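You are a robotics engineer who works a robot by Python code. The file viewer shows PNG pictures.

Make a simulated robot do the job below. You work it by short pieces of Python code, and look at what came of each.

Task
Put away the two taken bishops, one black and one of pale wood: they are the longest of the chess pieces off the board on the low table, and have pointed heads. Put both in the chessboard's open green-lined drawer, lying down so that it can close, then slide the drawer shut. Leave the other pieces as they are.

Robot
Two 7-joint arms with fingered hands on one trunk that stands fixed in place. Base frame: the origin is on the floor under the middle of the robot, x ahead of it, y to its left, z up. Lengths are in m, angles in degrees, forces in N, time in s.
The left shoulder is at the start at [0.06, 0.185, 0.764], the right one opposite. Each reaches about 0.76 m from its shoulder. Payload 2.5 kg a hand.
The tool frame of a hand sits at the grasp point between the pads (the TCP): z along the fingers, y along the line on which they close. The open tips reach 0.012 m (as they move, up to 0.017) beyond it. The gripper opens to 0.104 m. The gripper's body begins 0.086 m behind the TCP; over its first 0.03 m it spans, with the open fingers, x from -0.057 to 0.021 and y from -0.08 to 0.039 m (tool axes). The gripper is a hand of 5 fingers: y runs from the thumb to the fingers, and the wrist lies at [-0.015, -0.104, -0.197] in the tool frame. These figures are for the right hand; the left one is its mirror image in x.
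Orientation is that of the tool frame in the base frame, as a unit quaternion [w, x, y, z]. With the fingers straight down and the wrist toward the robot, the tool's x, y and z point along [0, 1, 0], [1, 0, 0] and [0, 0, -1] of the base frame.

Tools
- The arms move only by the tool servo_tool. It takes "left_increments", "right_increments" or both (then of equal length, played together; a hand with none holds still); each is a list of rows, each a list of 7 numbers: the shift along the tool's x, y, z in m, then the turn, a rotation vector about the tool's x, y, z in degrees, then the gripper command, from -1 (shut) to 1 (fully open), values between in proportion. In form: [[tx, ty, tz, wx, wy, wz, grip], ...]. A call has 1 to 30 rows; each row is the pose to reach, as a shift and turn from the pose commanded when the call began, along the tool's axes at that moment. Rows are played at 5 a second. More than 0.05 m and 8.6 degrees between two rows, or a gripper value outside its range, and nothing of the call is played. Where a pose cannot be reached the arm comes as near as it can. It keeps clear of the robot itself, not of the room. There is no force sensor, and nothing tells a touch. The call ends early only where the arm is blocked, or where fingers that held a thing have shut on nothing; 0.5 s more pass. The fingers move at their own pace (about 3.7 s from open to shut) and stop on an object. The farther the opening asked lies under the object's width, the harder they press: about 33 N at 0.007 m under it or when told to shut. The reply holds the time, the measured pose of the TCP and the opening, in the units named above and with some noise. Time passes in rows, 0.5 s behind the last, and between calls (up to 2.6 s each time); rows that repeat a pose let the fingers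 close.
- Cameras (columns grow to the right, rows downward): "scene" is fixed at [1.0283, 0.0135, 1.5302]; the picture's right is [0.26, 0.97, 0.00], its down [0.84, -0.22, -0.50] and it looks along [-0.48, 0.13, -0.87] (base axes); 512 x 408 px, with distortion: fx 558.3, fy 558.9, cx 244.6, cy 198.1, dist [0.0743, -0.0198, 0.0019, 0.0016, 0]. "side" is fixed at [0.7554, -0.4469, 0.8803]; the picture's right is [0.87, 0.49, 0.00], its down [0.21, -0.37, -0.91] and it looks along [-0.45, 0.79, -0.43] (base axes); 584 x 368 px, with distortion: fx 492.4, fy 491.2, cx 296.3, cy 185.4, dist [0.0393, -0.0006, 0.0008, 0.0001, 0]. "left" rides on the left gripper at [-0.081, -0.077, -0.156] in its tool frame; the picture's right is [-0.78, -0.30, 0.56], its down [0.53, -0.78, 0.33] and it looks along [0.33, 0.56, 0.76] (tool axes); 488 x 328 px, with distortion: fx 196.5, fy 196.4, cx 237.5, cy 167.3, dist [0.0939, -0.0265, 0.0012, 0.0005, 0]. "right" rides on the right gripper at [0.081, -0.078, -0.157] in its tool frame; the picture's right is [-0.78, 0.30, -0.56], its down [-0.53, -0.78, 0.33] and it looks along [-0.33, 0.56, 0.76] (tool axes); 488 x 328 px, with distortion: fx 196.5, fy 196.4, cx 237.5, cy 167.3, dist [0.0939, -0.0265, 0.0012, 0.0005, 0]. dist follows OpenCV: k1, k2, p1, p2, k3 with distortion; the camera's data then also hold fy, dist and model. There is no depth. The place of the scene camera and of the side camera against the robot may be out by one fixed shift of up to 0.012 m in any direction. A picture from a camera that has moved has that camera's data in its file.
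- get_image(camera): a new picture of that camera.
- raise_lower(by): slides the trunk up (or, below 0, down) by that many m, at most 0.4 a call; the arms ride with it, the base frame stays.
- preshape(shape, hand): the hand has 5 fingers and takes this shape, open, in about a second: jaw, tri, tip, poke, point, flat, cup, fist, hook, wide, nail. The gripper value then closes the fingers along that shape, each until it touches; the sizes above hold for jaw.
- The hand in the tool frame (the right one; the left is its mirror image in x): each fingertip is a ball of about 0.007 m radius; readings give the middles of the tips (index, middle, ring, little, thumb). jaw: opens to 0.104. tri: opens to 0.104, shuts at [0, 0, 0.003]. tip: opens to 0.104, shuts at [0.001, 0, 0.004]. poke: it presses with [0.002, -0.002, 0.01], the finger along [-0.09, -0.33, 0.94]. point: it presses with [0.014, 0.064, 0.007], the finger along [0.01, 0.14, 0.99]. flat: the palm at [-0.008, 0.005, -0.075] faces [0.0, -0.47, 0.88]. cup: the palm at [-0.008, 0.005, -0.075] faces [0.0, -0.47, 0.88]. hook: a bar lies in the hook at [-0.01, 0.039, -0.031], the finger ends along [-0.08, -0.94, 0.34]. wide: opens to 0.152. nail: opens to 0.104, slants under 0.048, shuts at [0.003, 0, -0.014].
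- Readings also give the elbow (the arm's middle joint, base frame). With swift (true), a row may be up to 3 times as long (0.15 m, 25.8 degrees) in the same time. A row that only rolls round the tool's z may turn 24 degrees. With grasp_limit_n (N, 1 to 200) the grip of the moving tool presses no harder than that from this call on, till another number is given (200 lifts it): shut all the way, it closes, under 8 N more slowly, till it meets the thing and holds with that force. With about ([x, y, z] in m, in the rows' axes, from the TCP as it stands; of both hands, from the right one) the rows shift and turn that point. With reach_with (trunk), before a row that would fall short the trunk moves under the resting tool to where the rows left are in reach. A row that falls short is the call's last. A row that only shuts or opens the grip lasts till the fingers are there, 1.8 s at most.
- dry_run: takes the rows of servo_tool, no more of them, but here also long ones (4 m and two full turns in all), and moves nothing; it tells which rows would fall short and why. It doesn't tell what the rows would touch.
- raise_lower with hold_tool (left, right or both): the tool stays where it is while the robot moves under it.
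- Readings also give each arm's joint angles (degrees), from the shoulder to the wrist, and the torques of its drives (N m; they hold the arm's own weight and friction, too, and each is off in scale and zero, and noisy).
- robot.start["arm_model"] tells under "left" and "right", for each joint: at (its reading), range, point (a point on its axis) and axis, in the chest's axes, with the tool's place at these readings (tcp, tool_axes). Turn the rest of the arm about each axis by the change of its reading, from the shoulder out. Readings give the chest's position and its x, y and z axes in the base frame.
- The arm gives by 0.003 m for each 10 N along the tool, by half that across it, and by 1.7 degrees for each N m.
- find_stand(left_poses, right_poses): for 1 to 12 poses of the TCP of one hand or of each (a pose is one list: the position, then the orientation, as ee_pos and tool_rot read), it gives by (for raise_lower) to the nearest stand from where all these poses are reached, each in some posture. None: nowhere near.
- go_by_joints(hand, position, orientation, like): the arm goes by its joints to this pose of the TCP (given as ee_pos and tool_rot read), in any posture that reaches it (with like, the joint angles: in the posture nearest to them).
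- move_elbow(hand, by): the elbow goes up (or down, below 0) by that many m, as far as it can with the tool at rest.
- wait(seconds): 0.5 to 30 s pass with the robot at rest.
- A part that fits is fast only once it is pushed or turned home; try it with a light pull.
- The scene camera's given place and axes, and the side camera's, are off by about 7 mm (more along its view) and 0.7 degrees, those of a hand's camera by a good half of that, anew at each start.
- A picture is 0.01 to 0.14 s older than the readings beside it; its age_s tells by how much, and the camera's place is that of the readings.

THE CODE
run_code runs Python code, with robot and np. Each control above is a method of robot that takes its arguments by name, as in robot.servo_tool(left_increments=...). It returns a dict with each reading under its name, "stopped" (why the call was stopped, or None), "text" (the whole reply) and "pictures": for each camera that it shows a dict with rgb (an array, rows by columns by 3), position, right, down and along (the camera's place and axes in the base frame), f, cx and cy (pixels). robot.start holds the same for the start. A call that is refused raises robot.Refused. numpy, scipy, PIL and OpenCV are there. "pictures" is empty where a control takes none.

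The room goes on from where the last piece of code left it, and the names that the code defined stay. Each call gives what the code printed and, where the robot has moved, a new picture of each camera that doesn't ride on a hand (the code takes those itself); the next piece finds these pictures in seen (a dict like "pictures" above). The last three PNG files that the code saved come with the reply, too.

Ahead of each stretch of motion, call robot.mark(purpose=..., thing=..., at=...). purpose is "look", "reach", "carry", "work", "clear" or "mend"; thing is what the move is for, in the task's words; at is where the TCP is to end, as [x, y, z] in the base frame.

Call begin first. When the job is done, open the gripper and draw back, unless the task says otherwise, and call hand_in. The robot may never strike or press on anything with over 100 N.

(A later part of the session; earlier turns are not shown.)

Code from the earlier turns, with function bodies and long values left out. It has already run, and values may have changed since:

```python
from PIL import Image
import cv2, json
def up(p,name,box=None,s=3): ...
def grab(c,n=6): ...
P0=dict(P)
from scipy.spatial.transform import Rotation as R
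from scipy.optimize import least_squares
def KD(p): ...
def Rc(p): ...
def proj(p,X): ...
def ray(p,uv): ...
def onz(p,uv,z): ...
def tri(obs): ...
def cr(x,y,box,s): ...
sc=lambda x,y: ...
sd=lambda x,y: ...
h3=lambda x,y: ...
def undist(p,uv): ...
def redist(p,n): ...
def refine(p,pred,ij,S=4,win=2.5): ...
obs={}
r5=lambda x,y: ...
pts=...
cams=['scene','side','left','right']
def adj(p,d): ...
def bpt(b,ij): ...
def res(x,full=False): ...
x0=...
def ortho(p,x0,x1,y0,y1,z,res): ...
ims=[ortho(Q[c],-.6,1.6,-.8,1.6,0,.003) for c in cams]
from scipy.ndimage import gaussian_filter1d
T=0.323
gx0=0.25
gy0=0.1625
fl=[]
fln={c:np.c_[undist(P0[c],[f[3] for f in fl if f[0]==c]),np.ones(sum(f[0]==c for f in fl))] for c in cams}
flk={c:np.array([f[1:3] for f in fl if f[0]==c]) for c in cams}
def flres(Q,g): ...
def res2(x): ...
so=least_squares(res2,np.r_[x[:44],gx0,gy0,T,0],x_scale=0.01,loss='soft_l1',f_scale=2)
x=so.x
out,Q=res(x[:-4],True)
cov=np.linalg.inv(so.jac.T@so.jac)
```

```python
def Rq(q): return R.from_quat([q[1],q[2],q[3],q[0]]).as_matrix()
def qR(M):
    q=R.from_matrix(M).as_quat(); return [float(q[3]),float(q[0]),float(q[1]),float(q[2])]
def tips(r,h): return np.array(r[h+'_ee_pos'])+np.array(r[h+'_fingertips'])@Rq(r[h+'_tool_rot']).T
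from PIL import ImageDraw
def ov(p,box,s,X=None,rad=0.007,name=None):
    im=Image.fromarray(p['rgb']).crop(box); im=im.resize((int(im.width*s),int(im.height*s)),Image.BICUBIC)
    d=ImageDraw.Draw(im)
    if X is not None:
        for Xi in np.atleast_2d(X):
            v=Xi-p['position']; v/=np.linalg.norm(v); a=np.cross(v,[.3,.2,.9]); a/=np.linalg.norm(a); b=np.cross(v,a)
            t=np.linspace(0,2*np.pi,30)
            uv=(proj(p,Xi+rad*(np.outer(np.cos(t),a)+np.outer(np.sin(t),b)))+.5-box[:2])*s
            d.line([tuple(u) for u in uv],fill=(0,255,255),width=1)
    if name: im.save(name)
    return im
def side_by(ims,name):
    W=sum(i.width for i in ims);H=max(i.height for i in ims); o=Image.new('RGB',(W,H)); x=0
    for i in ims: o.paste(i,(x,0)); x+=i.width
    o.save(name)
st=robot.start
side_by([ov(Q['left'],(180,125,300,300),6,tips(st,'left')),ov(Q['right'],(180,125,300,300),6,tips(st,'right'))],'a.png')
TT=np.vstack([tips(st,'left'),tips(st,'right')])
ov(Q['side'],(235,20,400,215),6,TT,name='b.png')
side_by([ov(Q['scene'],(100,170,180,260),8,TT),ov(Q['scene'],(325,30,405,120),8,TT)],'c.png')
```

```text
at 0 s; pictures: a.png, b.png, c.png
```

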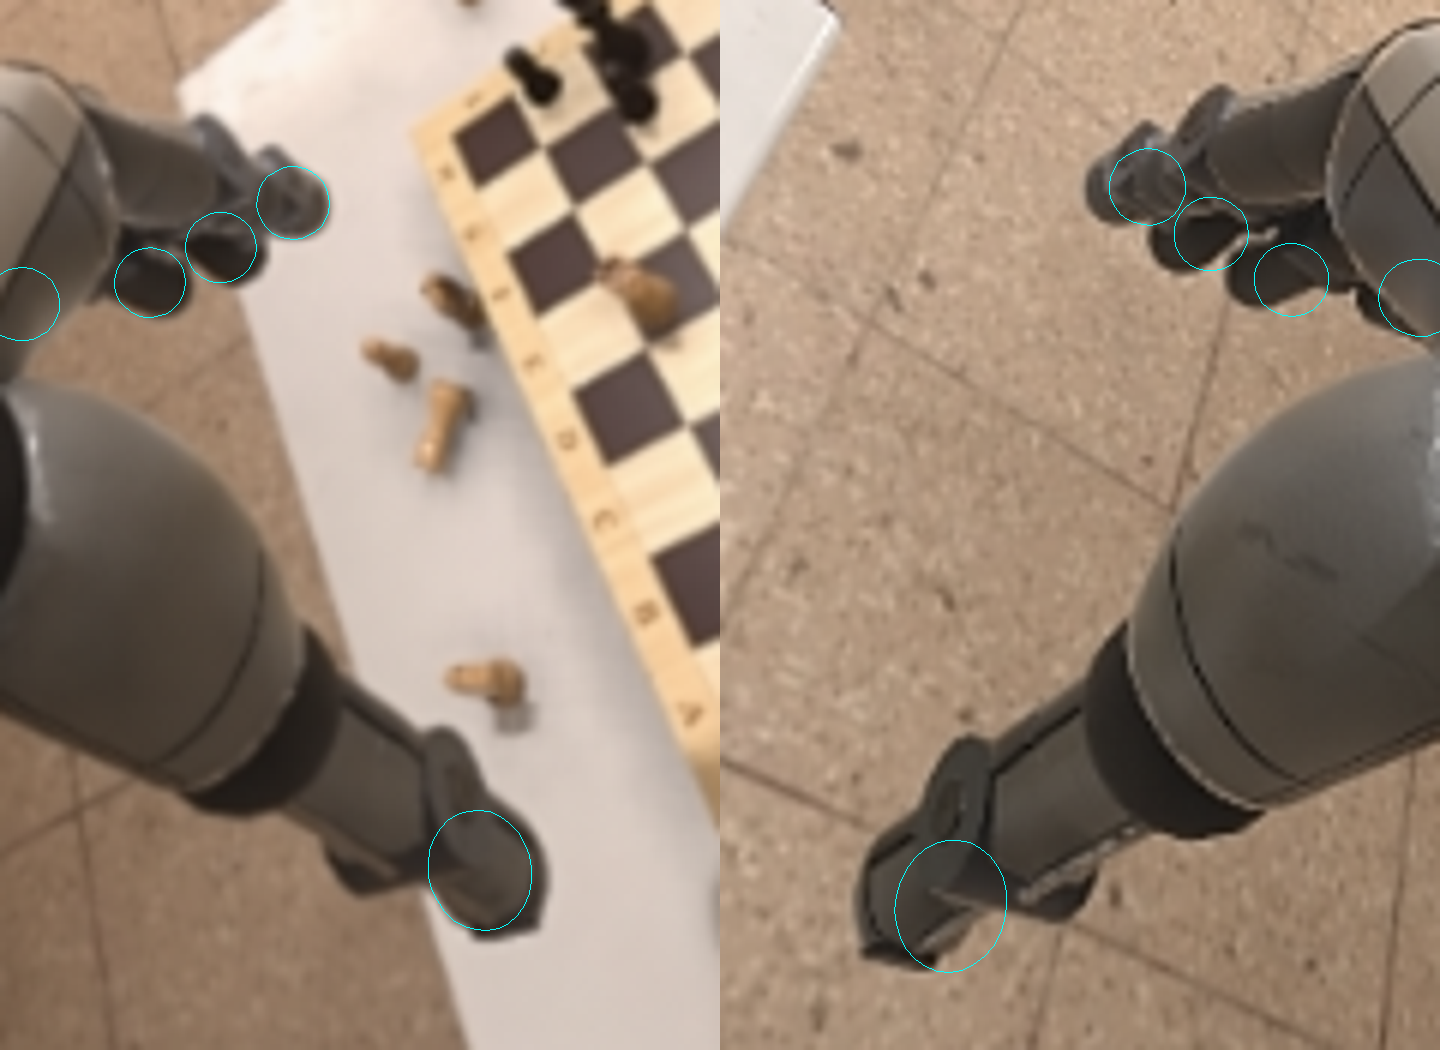

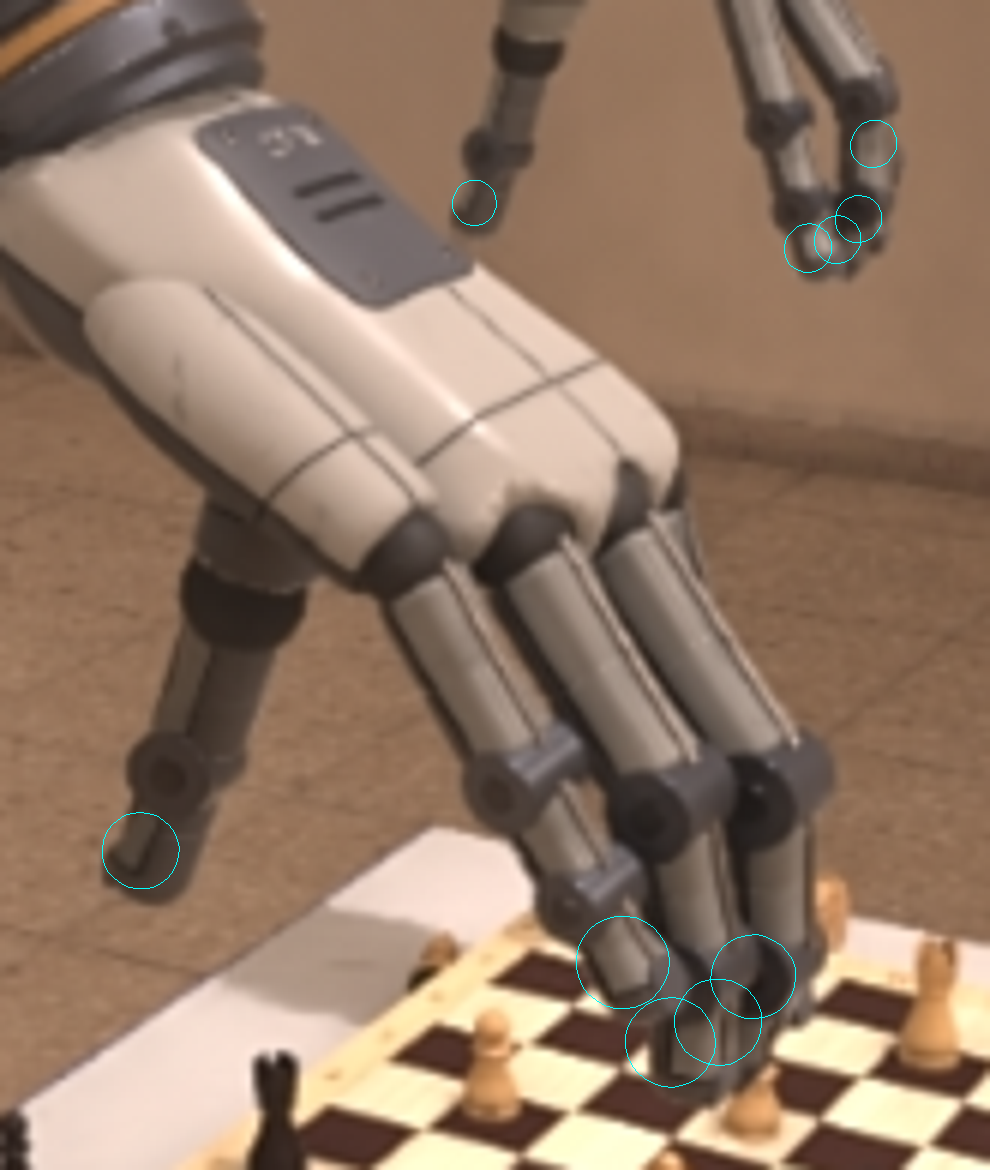

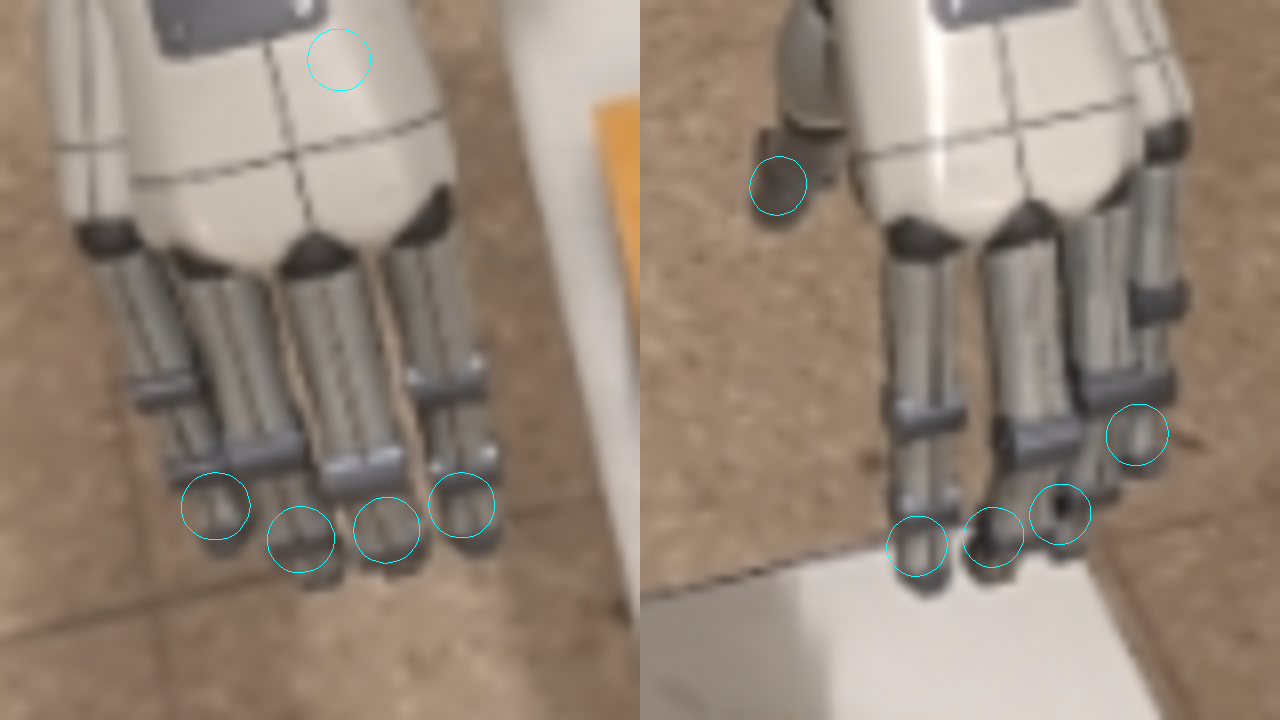

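```python
nomR=np.array([[0.006,0.059,0.003],[-0.011,0.059,0.004],[-0.028,0.0595,0],[-0.043,0.057,-0.019],[0,-0.0595,0.002]])
nomL=nomR*[-1,1,1]
def toolpose_from_cam(p,h):
    return None
TR=np.array(st['right_ee_pos'])+nomR@Rq(st['right_tool_rot']).T
TL=np.array(st['left_ee_pos'])+nomL@Rq(st['left_tool_rot']).T
a6=lambda x,y:cr(x,y,(180,125),6); b6=lambda x,y:cr(x,y,(235,20),6)
c1=lambda x,y:cr(x,y,(100,170),8); c2=lambda x,y:cr(x-640,y,(325,30),8)
tob=[('left',TL[0],a6(295,205)),('left',TL[1],a6(231,250)),('left',TL[2],a6(153,285)),('left',TL[4],a6(495,880)),
('right',TR[0],a6(1123-720,186)),('right',TR[1],a6(1186-720,236)),('right',TR[2],a6(1262-720,272)),('right',TR[4],a6(908-720,903)),
('side',TR[4],b6(148,864)),('side',TR[3],b6(640,966)),('side',TR[2],b6(695,1058)),('side',TL[4],b6(475,213)),('side',TL[0],b6(813,256)),
('scene',TR[3],c1(222,522)),('scene',TR[2],c1(310,556)),('scene',TR[1],c1(396,545)),('scene',TR[0],c1(470,521)),
('scene',TL[4],c2(778,200)),('scene',TL[0],c2(922,565)),('scene',TL[1],c2(993,553)),('scene',TL[2],c2(1063,530)),('scene',TL[3],c2(1137,447))]
def tres(Q): return [(proj(Q[c],X)[0]-uv)/Q[c]['f']*np.linalg.norm(X-Q[c]['position'])/0.0012 for c,X,uv in tob]
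def res3(x):
    out,Q=res(x[:-4],True)
    return np.concatenate(out+[f/1.5 for f in flres(Q,x[-4:])]+tres(Q))
so=least_squares(res3,x,x_scale=0.01,loss='soft_l1',f_scale=2)
x=so.x; out,Q=res(x[:-4],True); XB=x.copy(); B=x[:5].copy()
cov=np.linalg.inv(so.jac.T@so.jac)
print(so.cost,x[:5],np.sqrt(np.diag(cov))[:5],x[5:8],x[-4:])
for n,c in enumerate(cams): print(c,x[8+6*n:11+6*n],np.degrees(x[11+6*n:14+6*n]))
print([round(float(np.abs(o).max()),1) for o in out]); print(np.round(tres(Q),1).T)
print(x[32:44].reshape(-1,3))
Q0=dict(Q)
# table height
zt=B[2]
H1=onz(Q['side'],sd(969,627),zt); print('H1 top',H1)
def vert(p,uv,xy):
    d=ray(p,uv); t=(np.array(xy[:2])-p['position'][:2])@d[:2]/(d[:2]@d[:2]); return p['position']+t*d
print('H1 bottom',vert(Q['side'],sd(955,725),H1))
print('table corners',tri([(Q['scene'],sc(1393,930)),(Q['left'],h3(630,418))]),tri([(Q['scene'],sc(957,62)),(Q['side'],sd(510,110))]))
side_by([ov(Q['scene'],(245,290,280,330),16),ov(Q['right'],(105,105,145,145),16)],'a.png')
ov(Q['side'],(430,305,495,345),16,name='b.png')
side_by([ov(Q['scene'],(318,112,353,142),20),ov(Q['left'],(303,268,343,308),16)],'c.png')
```

```text
157.69118765621033 [ 0.4729  0.2998  0.4465 -0.0139  0.0342] [0.0004 0.0004 0.0004 0.0012 0.    ] [ 0.0034  0.0011 -0.004 ] [ 0.2459  0.1594  0.3253 -0.002 ]
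scene [ 0.0113 -0.0033 -0.0001] [-0.1441  0.0633 -0.1819]
side [-0.0061  0.0042 -0.0027] [-0.1239 -0.1346 -0.0317]
left [-0.0026 -0.0044  0.0108] [-0.4212  0.2116 -0.1001]
right [ 0.0004  0.0012 -0.0031] [-0.1886 -0.3923 -0.0268]
[0.7, 2.3, 0.4, 1.5, 1.2, 0.3, 2.0, 3.9, 1.5, 1.5, 1.1, 1.4, 1.4, 0.3, 0.3, 0.3, 0.1, 0.1, 0.6, 0.6, 1.6, 0.4, 0.8, 0.2, 0.0, 0.2]
[[-0.3  0.1  0.6 -0.9  0.2  0.3  0.7  1.7  0.4 -0.8 -1.4  0.2  0.9  0.8
   0.9  0.   0.7 -0.1  0.2 -0.7 -0.3 -0.5]
 [-0.4  0.1  0.3 -1.8 -0.3 -0.1  0.3 -1.9  0.4  2.2  0.3  0.1  0.2 -0.6
  -0.8 -1.2 -0.6 -0.6 -0.9 -0.9 -1.2  0.4]]
[[0.6252 0.1442 0.4438]
 [0.5848 0.0247 0.4396]
 [0.8023 0.0096 0.3948]
 [0.6578 0.1414 0.4042]]
H1 top [0.6261 0.1411 0.4465]
H1 bottom [0.6257 0.1411 0.403 ]
table corners (array([0.8036, 0.5897, 0.3958]), [array([-0.8,  0.3]), array([-0.4,  0.1])]) (array([0.1991, 0.598 , 0.3948]), [array([-0.6, -1.3]), array([1.2, 0.8])])
at 0 s; pictures: a.png, b.png, c.png
```

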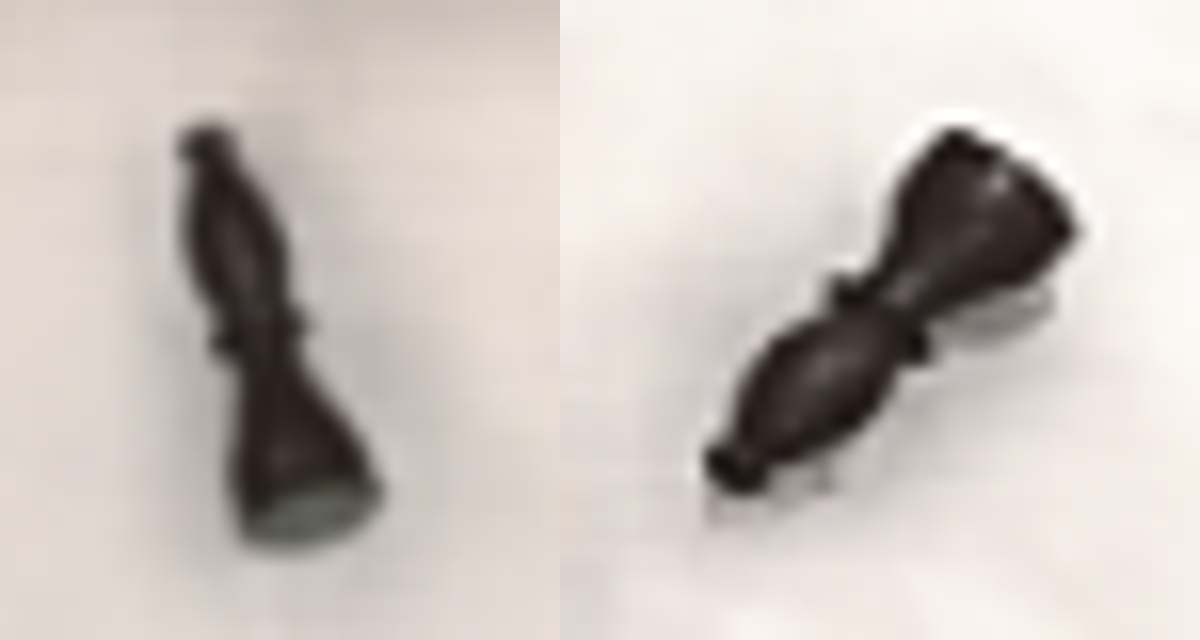

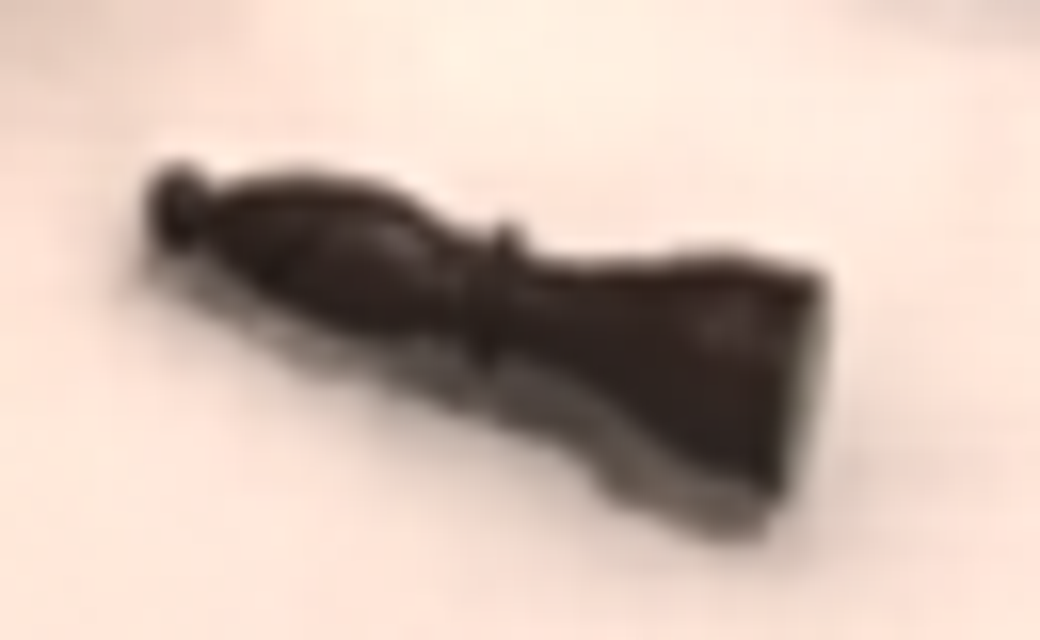

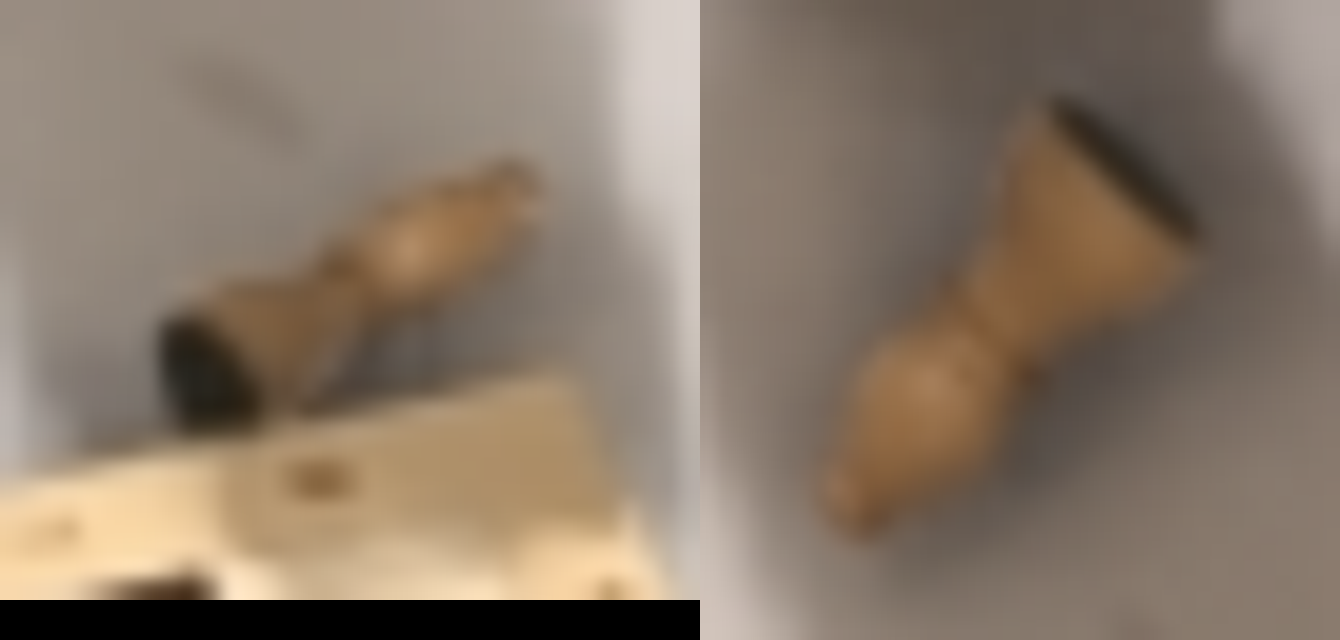

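```python
s1=lambda x,y:cr(x,y,(245,290),16); r1=lambda x,y:cr(x-560,y,(105,105),16); d1=lambda x,y:cr(x,y,(430,305),16)
s2=lambda x,y:cr(x,y,(318,112),20); l2=lambda x,y:cr(x-700,y,(303,268),16)
bt=tri([(Q['scene'],s1(207,148)),(Q['right'],r1(735,468)),(Q['side'],d1(178,205))]);print('black tip',bt)
bc=tri([(Q['scene'],s1(260,335)),(Q['right'],r1(880,322)),(Q['side'],d1(497,297))]);print('black collar',bc)
bb=tri([(Q['scene'],s1(312,512)),(Q['right'],r1(1014,182)),(Q['side'],d1(803,388))]);print('black base',bb)
wt=tri([(Q['scene'],s2(515,185)),(Q['left'],l2(855,505))]);print('pale tip',wt)
wc=tri([(Q['scene'],s2(352,285)),(Q['left'],l2(992,333))]);print('pale collar',wc)
wb=tri([(Q['scene'],s2(208,380)),(Q['left'],l2(1125,170))]);print('pale base',wb)
print(np.linalg.norm(bt[0]-bb[0]),np.linalg.norm(wt[0]-wb[0]))
dist=(bc[0]-Q['side']['position'])@Q['side']['along']; print('mm per crop px',dist/492/16*1000)
# drawer
for n,uv in dict(frontFarTop=(731,800),frontNearTop=(153,582),frontNearTopBack=(184,559),frontFarTopBack=(749,766)).items(): print(n,onz(Q['side'],sd(*uv),0.4396))
F=onz(Q['side'],sd(731,800),0.4396); print('front bottom',vert(Q['side'],sd(724,887),F))
print('floor far front',tri([(Q['scene'],sc(260,763)),(Q['left'],h3(1290,171))]))
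print('floor near front',onz(Q['scene'],sc(187,443),0.406))
print('A1 outer',tri([(Q['scene'],sc(327,311)),(Q['side'],sd(261,400))]))
print('A8 outer',tri([(Q['scene'],sc(826,204)),(Q['left'],h3(903,793))]))
def grid(im,x0,y0,res,step=.05):
    im=Image.fromarray(im); d=ImageDraw.Draw(im)
    for v in np.arange(np.ceil(x0/step)*step,x0+im.height*res,step): d.line([(0,(v-x0)/res),(im.width,(v-x0)/res)],fill=(0,160,255)); d.text((2,(v-x0)/res),'x%.2f'%v,fill=(255,0,0))
    for v in np.arange(np.ceil(y0/step)*step,y0+im.width*res,step): d.line([((v-y0)/res,0),((v-y0)/res,im.height)],fill=(0,160,255)); d.text(((v-y0)/res,2),'y%.2f'%v,fill=(255,0,0))
    return im
grid(ortho(Q['scene'],.18,.82,-.02,.62,.402,.0005),.18,-.02,.0005).save('a.png')
side_by([grid(ortho(Q[c],.3,.66,0,.22,.44,.0004),.3,0,.0004,.02) for c in ['scene','right','side']],'b.png')
```

```text
black tip (array([0.6575, 0.141 , 0.4047]), [array([ 0.1, -0.1]), array([0.1, 0. ]), array([-0. ,  0.1])])
black collar (array([0.6844, 0.1404, 0.4067]), [array([0.1, 0. ]), array([ 0.1, -0.1]), array([-0.3,  0. ])])
black base (array([0.71  , 0.1394, 0.4099]), [array([-0.1,  0.4]), array([-0.1,  0.3]), array([ 0.1, -0.6])])
pale tip (array([0.2663, 0.475 , 0.4072]), [array([-0.1,  0. ]), array([-0.2,  0. ])])
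pale collar (array([0.2767, 0.45  , 0.4089]), [array([ 0., -0.]), array([ 0.1, -0. ])])
pale base (array([0.2866, 0.4272, 0.4101]), [array([-0.1,  0. ]), array([-0.1,  0. ])])
0.05276312745663757 0.05200105916648865
mm per crop px 0.08737477225106123
frontFarTop [0.5849 0.0249 0.4396]
frontNearTop [0.3534 0.0273 0.4396]
frontNearTopBack [0.3545 0.0447 0.4396]
frontFarTopBack [0.5838 0.0426 0.4396]
front bottom [0.5846 0.0248 0.4035]
floor far front (array([0.5705, 0.0492, 0.4123]), [array([0.6, 0.2]), array([ 1.1, -0.4])])
floor near front [0.3603 0.0526 0.406 ]
A1 outer (array([0.3173, 0.1491, 0.4447]), [array([-0.1, -0.1]), array([0.1, 0.1])])
A8 outer (array([0.321 , 0.4559, 0.4432]), [array([-0.3,  0.1]), array([-0.4,  0.1])])
at 0 s; pictures: a.png, b.png
```

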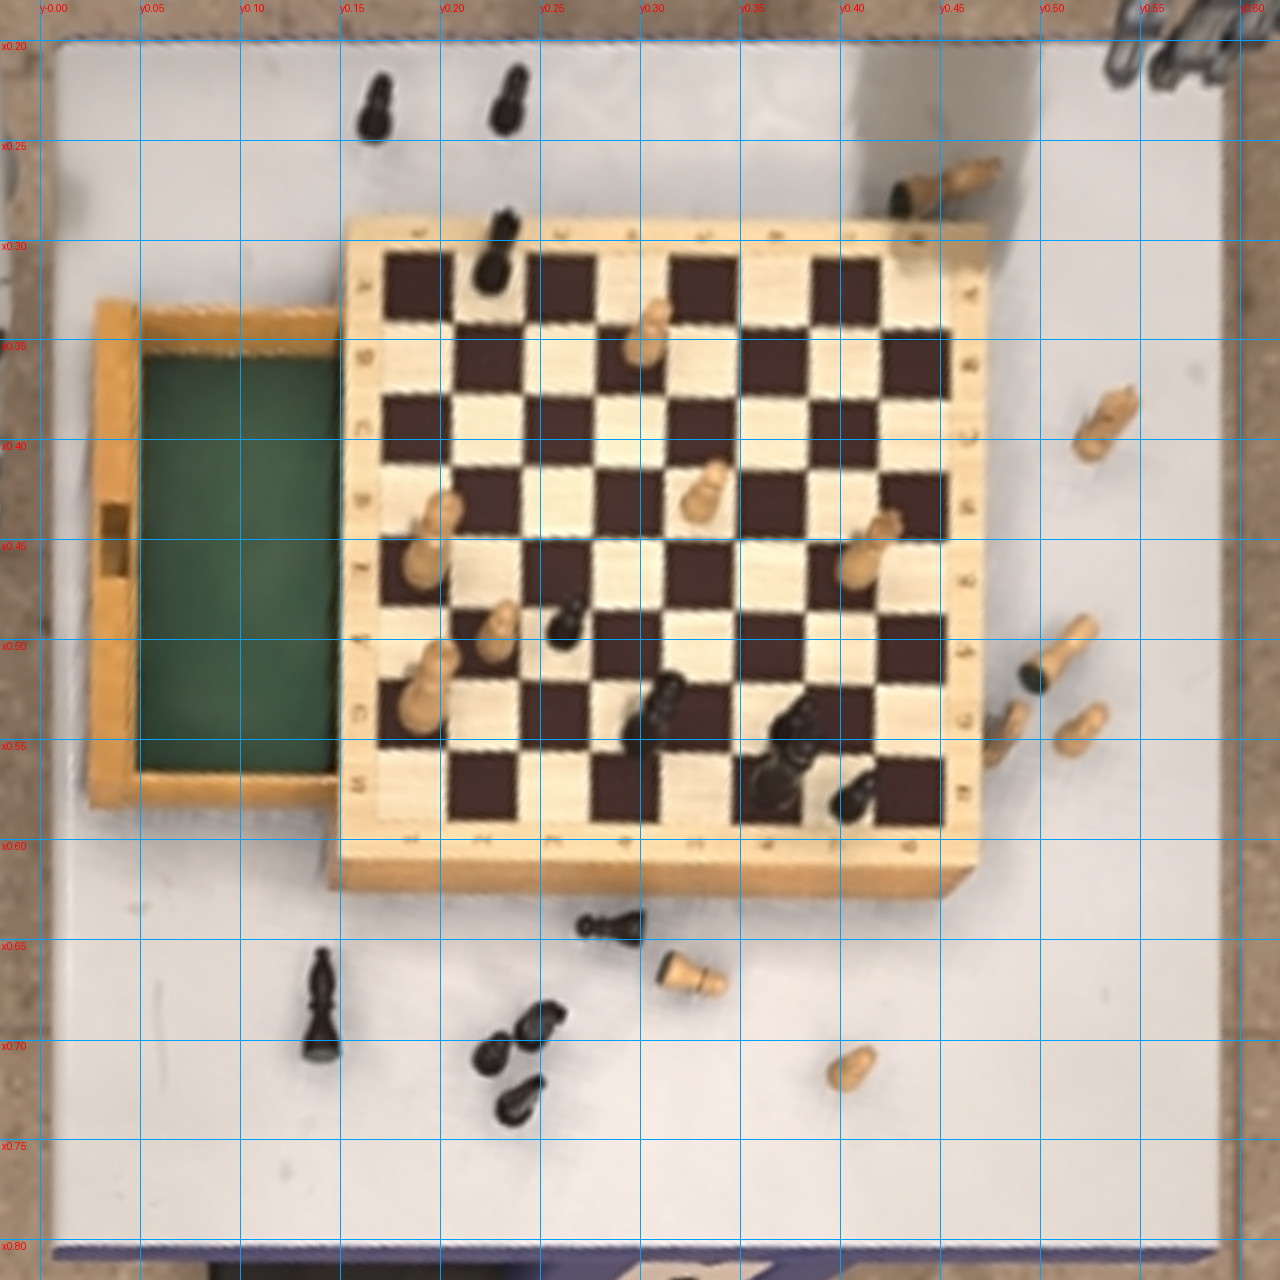

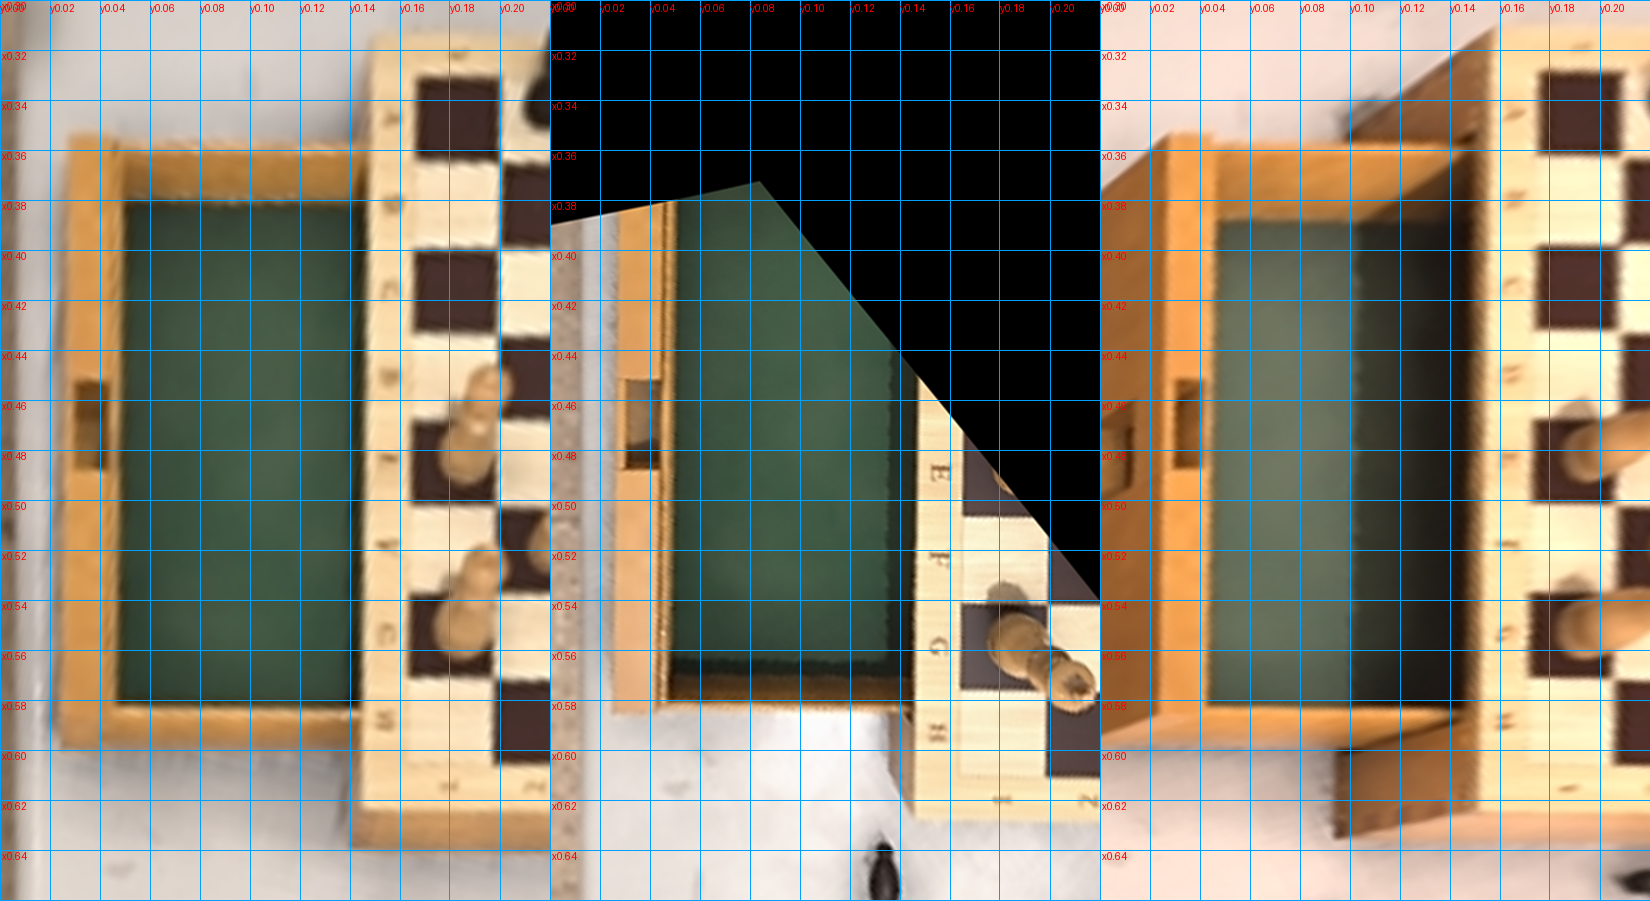

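```python
AM=st['arm_model']
def fk(h,q,chest_z):
    m=AM[h]; M=np.eye(3); t=np.zeros(3); pts_=[]
    for i in range(7):
        p=np.array(m['point'][i]); a=np.array(m['axis'][i]); a=a/np.linalg.norm(a)
        pts_.append(M@p+t)
        Ri=R.from_rotvec(a*np.radians(q[i]-m['at'][i])).as_matrix()
        t=M@(p-Ri@p)+t; M=M@Ri
    o=np.array([0,0,chest_z])
    return M@np.array(m['tcp'])+t+o, M@np.array(m['tool_axes']).T, np.array(pts_)+o
for e in [2,10,20,30,40]:
    q=np.array(AM['left']['at']); q[3]=e; _,_,pp=fk('left',q,0); print(e,np.linalg.norm(pp[5]-pp[1]))
print('chest corner',tri([(Q['scene'],(147,30)),(Q['side'],(86,104))]))
robot.mark(purpose='reach',thing='pale wood bishop',at=[0.278,0.446,0.412])
r=robot.preshape(shape='tip',hand='left'); print(r['text'])
def G(c,n=4):
    p=grab(c,n)
    if c in('scene','side'):
        q=dict(Q0[c]); q['rgb']=p['rgb']; return q
    R0=Rc(P0[c]); dR=R0.T@Rc(Q0[c]); dt=R0.T@(Q0[c]['position']-P0[c]['position'])
    q=dict(p); M=Rc(p); q['position']=p['position']+M@dt; q['right'],q['down'],q['along']=(M@dR).T; q['raw']=p; return q
V={c:G(c) for c in ['scene','side','left']}
side_by([ov(V['side'],(290,0,410,90),8,tips(r,'left')),ov(V['scene'],(325,0,405,120),7,tips(r,'left'))],'a.png')
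ov(V['left'],(100,100,400,328),4,tips(r,'left'),name='b.png')
```

```text
2 0.5306568062993304
10 0.5315087531026724
20 0.52893424615291
30 0.5223356608771144
40 0.5117632716934611
chest corner (array([0.1003, 0.0478, 0.6598]), [array([0.4, 0.4]), array([-0.7, -0.4])])
time: 0.9
left_ee_pos: [0.3676, 0.4102, 0.6976]
left_tool_rot: [0.0, 0.707, 0.707, 0.0]
left_finger_gap: 0.1031
left_shape: tip
left_fingertips: [[0.0002, 0.0589, 0.0029], [0.0096, -0.0039, -0.043], [0.0245, -0.0084, -0.0505], [0.0367, -0.0089, -0.0563], [-0.0001, -0.059, 0.0018]]
left_joint angles: [2.0, 76.2, 40.5, 109.1, 80.8, -98.0, 10.0]
left_joint torques: [3.57, 8.44, 3.64, 0.49, -0.05, 0.71, -0.07]
left_elbow: [0.0775, 0.4475, 0.713]
right_ee_pos: [0.531, -0.0271, 0.6653]
right_tool_rot: [-0.001, 0.707, 0.707, 0.001]
right_finger_gap: 0.1036
right_shape: jaw
right_fingertips: [[0.0058, 0.0583, 0.0026], [-0.0108, 0.0593, 0.0037], [-0.0285, 0.0587, -0.0001], [-0.0427, 0.0564, -0.0191], [-0.0002, -0.0595, 0.0019]]
right_joint angles: [96.3, 22.1, -78.0, 89.2, -118.3, 89.1, -115.7]
right_joint torques: [11.18, -0.36, 4.96, -0.76, -0.63, -0.28, -0.07]
right_elbow: [0.3164, -0.2681, 0.7958]
trunk travel left (down, up): [-0.159, 0.781]
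chest position: [-0.0004, -0.0009, 0.7637]
chest axes: [[1.0, 0.0, 0.0], [0.0, 1.0, 0.0], [0.0, 0.0, 1.0]]
at 1 s; pictures: scene, side, a.png, b.png
```

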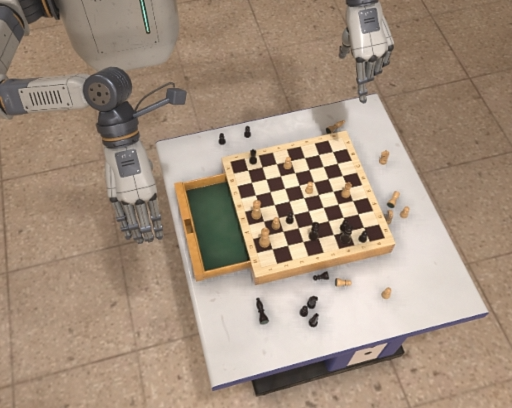

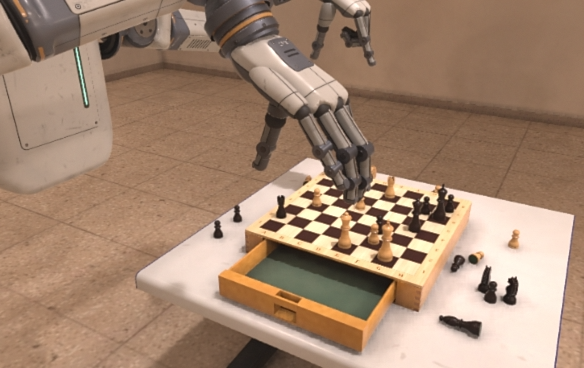

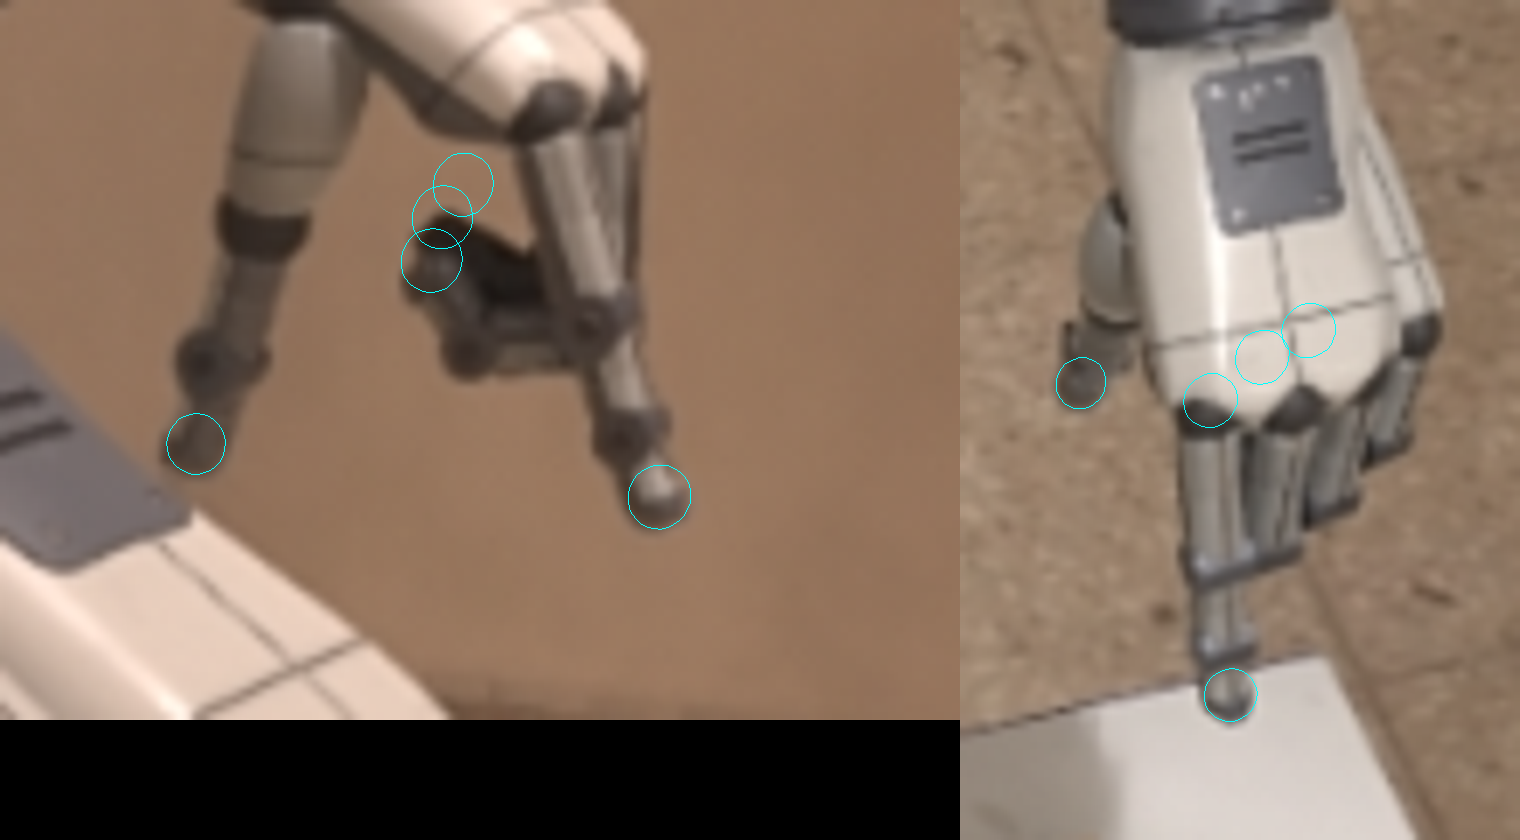

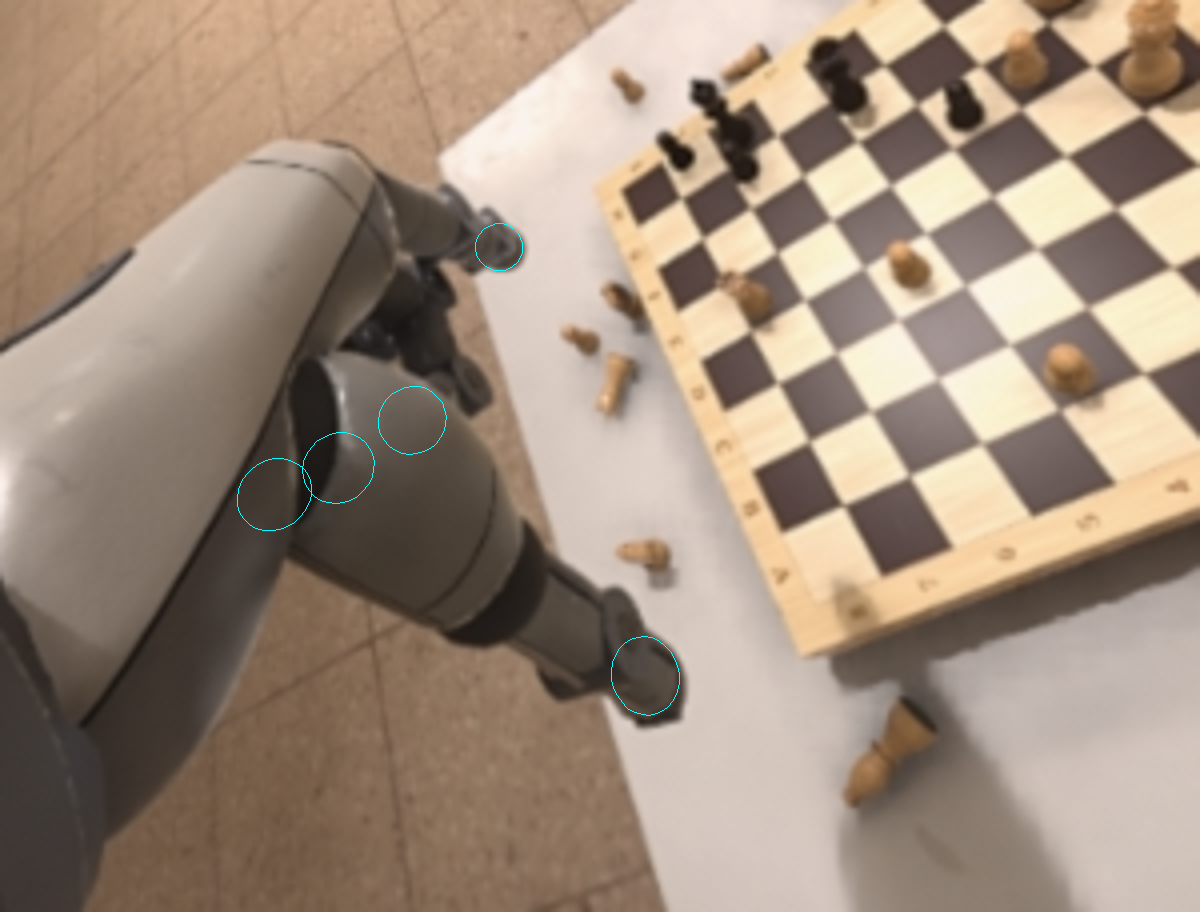

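```python
last=r
def pose(h): return np.array(last[h+'_ee_pos']),Rq(last[h+'_tool_rot'])
p0,M0=pose('left')
sa=lambda x,y:cr(x,y,(290,0),8); sb=lambda x,y:cr(x-960,y,(325,0),7)
for n,a,b in [('iMCP',(548,110),(1208,415)),('iPIP',(603,320),(1218,565)),('iDIP',(630,432),(1224,645)),('tip',(659,497),(1230,695)),('mMCP',(615,98),(1295,405)),('tIP',(220,358),(1095,345))]:
    X,e=tri([(V['side'],sa(*a)),(V['scene'],sb(*b))]); print(n,(X-p0)@M0,e)
for n,a,b in [('king',(832,362),(501,594)),('queen',(664,326),(470,484)),('rookA',(403,262),(452,281)),('bking',(1053,215),(829,560))]:
    print(n,tri([(Q0['side'],sd(*a)),(Q0['scene'],sc(*b))]))
def ori(psi,tilt=0,pitch=0):
    c,s=np.cos(np.radians(psi)),np.sin(np.radians(psi))
    M=np.array([[-s,c,0],[c,s,0],[0,0,-1.]]).T
    # tilt>0: hand leans toward +x_tool ; pitch>0: hand leans toward the thumb side
    return M@R.from_euler('x',-pitch,degrees=True).as_matrix()@R.from_euler('y',-tilt,degrees=True).as_matrix()
print(ori(0,20,0)@[0,0,-1],ori(0,0,20)@[0,0,-1])
def chain(ps,rs,n=5):
    o=[]
    for i in range(len(ps)-1):
        for t in np.linspace(0,1,n): o.append(np.r_[np.array(ps[i])*(1-t)+np.array(ps[i+1])*t,rs[i]*(1-t)+rs[i+1]*t])
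    return o
def handL(gap):
    y=gap/2+.007
    o=chain([(-.011,.028,-.08),(-.006,.028+.4*y,-.036),(-.002,y+.006,-.01),(0,y,.004)],[.011,.01,.009,.007])
    o+=chain([(-.005,-.04,-.1),(-.003,-.025-.35*y,-.05),(0,-y-.005,-.016),(0,-y,.003)],[.016,.012,.01,.007])
    o+=chain([(.011,.03,-.076),(.011,.032,-.022),(.01,.004,-.02),(.0096,-.004,-.043)],[.011,.01,.009,.007])
    o+=chain([(.03,.025,-.079),(.028,.026,-.029),(.026,0,-.028),(.0245,-.008,-.05)],[.011,.01,.009,.007])
    o+=chain([(.048,.016,-.08),(.043,.02,-.04),(.039,-.001,-.038),(.0367,-.009,-.056)],[.01,.009,.008,.007])
    o+=chain([(.044,.012,-.085),(.04,-.035,-.12)],[.014,.018])
    o+=chain([(.015,-.05,-.13),(.015,-.104,-.197)],[.04,.048])
    o+=chain([(-.081,-.077,-.156),(-.03,-.085,-.17)],[.028,.012])
    return np.array(o)
sq=lambda i,j:bpt(B,[(i-.5,j-.5)])[0,:2]
PIECES=[(*sq(7,1),.525),(*sq(5,1),.52),(*sq(6,2),.485),(*sq(6,3),.485),(*sq(1,2),.495),(*sq(2,4),.485),(*sq(4,5),.485),(*sq(5,7),.495),(*sq(7.3,4.2),.515),(*sq(8,6),.525),(*sq(7,6.3),.485),(*sq(8,7),.485),
 (.243,.167,.437),(.24,.233,.437),(.707,.225,.437),(.697,.246,.45),(.734,.235,.45),(.403,.526,.45),(.644,.285,.418),(.667,.325,.418)]
BOX=[((.318,.145,.4),(.627,.456,.4465)),((.353,.025,.4),(.585,.05,.44)),((.356,.04,.4),(.361,.15,.44)),((.58,.04,.4),(.585,.15,.44))]
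def clear(S):
    db=[(np.linalg.norm(np.maximum(np.maximum(np.array(a)-S[:,:3],S[:,:3]-np.array(b)),0),axis=1)-S[:,3]).min() for a,b in BOX]
    dp=min((np.hypot(np.maximum(np.hypot(S[:,0]-x_,S[:,1]-y_)-.012,0),np.maximum(S[:,2]-z_,0))-S[:,3]).min() for x_,y_,z_ in PIECES)
    return np.r_[db,dp]
PIN=np.array([0,0,.0035])
def place(pt,M,gap):
    S=handL(gap); S[:,:3]=(S[:,:3]-PIN)@M.T+pt; return S
WL=np.array([.015,-.104,-.197])
print('pale')
for psi in (23,30,35):
    for t in (0,10,15,20): print(psi,t,np.round(clear(place([.2785,.4457,.408],ori(psi,t),.03))*1000))
print('black')
for psi,t,pi in [(60,18,0),(65,20,0),(70,22,0),(70,22,4),(75,25,0),(75,27,0),(80,30,0),(85,34,0)]:
    M=ori(psi,t,pi); pt=np.array([.689,.1402,.408]); w=pt+M@(WL-PIN); S=place(pt,M,.03)
    print(psi,t,pi,np.round(clear(S)*1000),w,np.linalg.norm(w-[.06,.185,.62]).round(4),(S[30:,2]-S[30:,3]).min().round(4))
print('drawer')
for psi in (0,30,60,75,90,100):
  for t in (15,25):
    best=max((clear(place([.46,y_,.416],ori(psi,t),.024)).min(),y_) for y_ in np.arange(.06,.12,.002)); print(psi,t,np.round(best,4))
```

```text
iMCP [-0.0116  0.0319 -0.0793] [array([0.1, 0. ]), array([-0. , -0.1])]
iPIP [-0.0054  0.0451 -0.0354] [array([0., 0.]), array([-0., -0.])]
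iDIP [-0.0018  0.0521 -0.0109] [array([0.2, 0.1]), array([-0.1, -0.2])]
tip [0.0002 0.059  0.003 ] [array([0., 0.]), array([-0., -0.])]
mMCP [ 0.0101  0.0375 -0.0807] [array([-0.5, -0.4]), array([0.3, 0.5])]
tIP [-0.0013 -0.0526 -0.019 ] [array([-0.1, -0.1]), array([0.1, 0.1])]
king (array([0.5547, 0.1838, 0.5126]), [array([0.1, 0. ]), array([-0., -0.])])
queen (array([0.4855, 0.187 , 0.5076]), [array([0.2, 0.2]), array([-0.1, -0.2])])
rookA (array([0.3471, 0.2165, 0.4894]), [array([-0.3, -0.2]), array([0.1, 0.2])])
bking (array([0.5883, 0.3484, 0.5176]), [array([-2.7, -1.8]), array([0.7, 2.6])])
[0.     0.342  0.9397] [-0.342   0.      0.9397]
pale
23 0 [ -7. 309. 230. 383.  92.]
23 10 [ -2. 341. 260. 401.  90.]
23 15 [  1. 356. 275. 404.  89.]
23 20 [  4. 371. 290. 406.  89.]
30 0 [ -4. 302. 221. 370.  90.]
30 10 [  2. 333. 252. 398.  89.]
30 15 [  6. 348. 267. 408.  89.]
30 20 [  8. 363. 282. 409.  89.]
35 0 [ -2. 297. 216. 362.  89.]
35 10 [  5. 327. 246. 390.  89.]
35 15 [  9. 342. 261. 405.  90.]
35 20 [ 11. 357. 276. 412.  90.]
black
60 18 0 [  6.  81. 212.  49.  28.] [0.571  0.0882 0.5941] 0.5207 0.4183
65 20 0 [  3.  76. 210.  45.  28.] [0.5701 0.0809 0.5913] 0.5214 0.4177
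70 22 0 [ -2.  71. 208.  41.  28.] [0.5698 0.0729 0.5883] 0.5229 0.417
70 22 4 [ -3.  63. 200.  38.  31.] [0.5656 0.0613 0.5806] 0.522 0.4173
75 25 0 [ -9.  65. 203.  33.  29.] [0.5671 0.0652 0.5834] 0.5223 0.4156
75 27 0 [-10.  63. 196.  29.  26.] [0.5612 0.0668 0.5798] 0.5166 0.4142
80 30 0 [-10.  55. 192.  22.  26.] [0.5594 0.0574 0.5741] 0.5175 0.4121
85 34 0 [-10.  46. 184.  13.  25.] [0.5559 0.0475 0.5658] 0.5174 0.4093
drawer
0 15 [0.0116 0.07  ]
0 25 [0.0056 0.064 ]
30 15 [0.0063 0.074 ]
30 25 [0.0017 0.068 ]
60 15 [0.0063 0.086 ]
60 25 [0.0047 0.082 ]
75 15 [0.0075 0.092 ]
75 25 [0.0074 0.09  ]
90 15 [0.0079 0.094 ]
90 25 [0.0073 0.094 ]
100 15 [0.0074 0.096 ]
100 25 [0.0077 0.096 ]
at 1 s; pictures: none, as the robot has not moved
```

```python
from scipy.spatial.transform import Slerp
from scipy.interpolate import CubicSpline
def g_(gap): return float(np.clip(gap/0.104*2-1,-1,1))
GR={'left':1.,'right':1.}
def ease(t): return .5-.5*np.cos(np.pi*t)
def torows(h,ps,Ms,gs,base=None):
    p0,M0=base if base else pose(h)
    return [list(map(float,np.r_[(p-p0)@M0,R.from_matrix(M0.T@M).as_rotvec(degrees=True),g])) for p,M,g in zip(ps,Ms,gs)]
def bez(C,t):
    C=[np.array(c,float) for c in C]
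    while len(C)>1: C=[a*(1-t)+b*t for a,b in zip(C[:-1],C[1:])]
    return C[0]
def path(h,ctrl,M1,n,g=None,rot=(0,1),base=None):
    p0,M0=base if base else pose(h); g=GR[h] if g is None else g
    s=ease(np.arange(1,n+1)/n); sl=Slerp([0,1],R.from_matrix([M0,M1]))
    ps=[bez([p0]+list(ctrl),t) for t in s]
    Ms=[sl(float(np.clip((t-rot[0])/(rot[1]-rot[0]),0,1))).as_matrix() for t in s]
    return ps,Ms,[g]*n
def show(r,hs=('left','right')):
    print('t',r['time'],'stopped',r['stopped'],'chest',r['chest position'])
    for h in hs:
        print(h,r[h+'_ee_pos'],r[h+'_tool_rot'],'gap',r[h+'_finger_gap'],'elbow',r[h+'_elbow']); print('  q',r[h+'_joint angles'],'tq',r[h+'_joint torques']); print('  tips',r[h+'_fingertips'][0],r[h+'_fingertips'][4])
def go(L=None,Rr=None,dry=False,**kw):
    global last
    a={}
    if L is not None: a['left_increments']=torows('left',*L)
    if Rr is not None: a['right_increments']=torows('right',*Rr)
    if dry:
        d=robot.dry_run(**a); print(d['text']); return d
    last=robot.servo_tool(**a,**kw)
    if L is not None: GR['left']=L[2][-1]
    if Rr is not None: GR['right']=Rr[2][-1]
    show(last); return last
Mw=ori(30,17); ptw=np.array([.2785,.4457,.408]); tw=ptw-Mw@PIN
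Mp=ori(60)
LA=path('left',[tw+[0,0,.2],tw+[0,0,.065]],Mw,14,g_(.032))
RA=path('right',[[.41,-.21,.62]],Mp,14)
go(LA,RA,dry=True)
go(([tw],[Mw],[0]),None,dry=True)
for psi,t in [(62,17),(65,19),(68,20),(70,22)]:
    M=ori(psi,t); p=np.array([.687,.1402,.408])-M@PIN
    print(psi,t,robot.find_stand(left_poses=[list(map(float,p))+qR(M)])['text'])
```

```text
right hand would fall short: row 10, 11, 12, 13, 14 (row 10: joint 7 at its end (1 is at the shoulder); short by 0.02 m and 7.0 degrees; another posture of the arm reaches the last pose; with reach_with the robot looks for a place from which the rows are in reach)
left fingertips at the last pose, as now bent (base frame): [[0.328, 0.475, 0.472], [0.264, 0.463, 0.514], [0.251, 0.476, 0.517], [0.244, 0.487, 0.518], [0.227, 0.417, 0.473]]
right fingertips at the last pose, as now bent (base frame): [[0.433, -0.157, 0.617], [0.449, -0.164, 0.616], [0.463, -0.173, 0.62], [0.475, -0.182, 0.639], [0.38, -0.261, 0.618]]
every row is in reach
left fingertips at the last pose, as now bent (base frame): [[0.328, 0.475, 0.407], [0.264, 0.463, 0.449], [0.251, 0.476, 0.452], [0.244, 0.487, 0.453], [0.227, 0.416, 0.408]]
62 17 by: None
65 19 by: None
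68 20 by: None
70 22 by: None
at 1 s; pictures: scene, side
```

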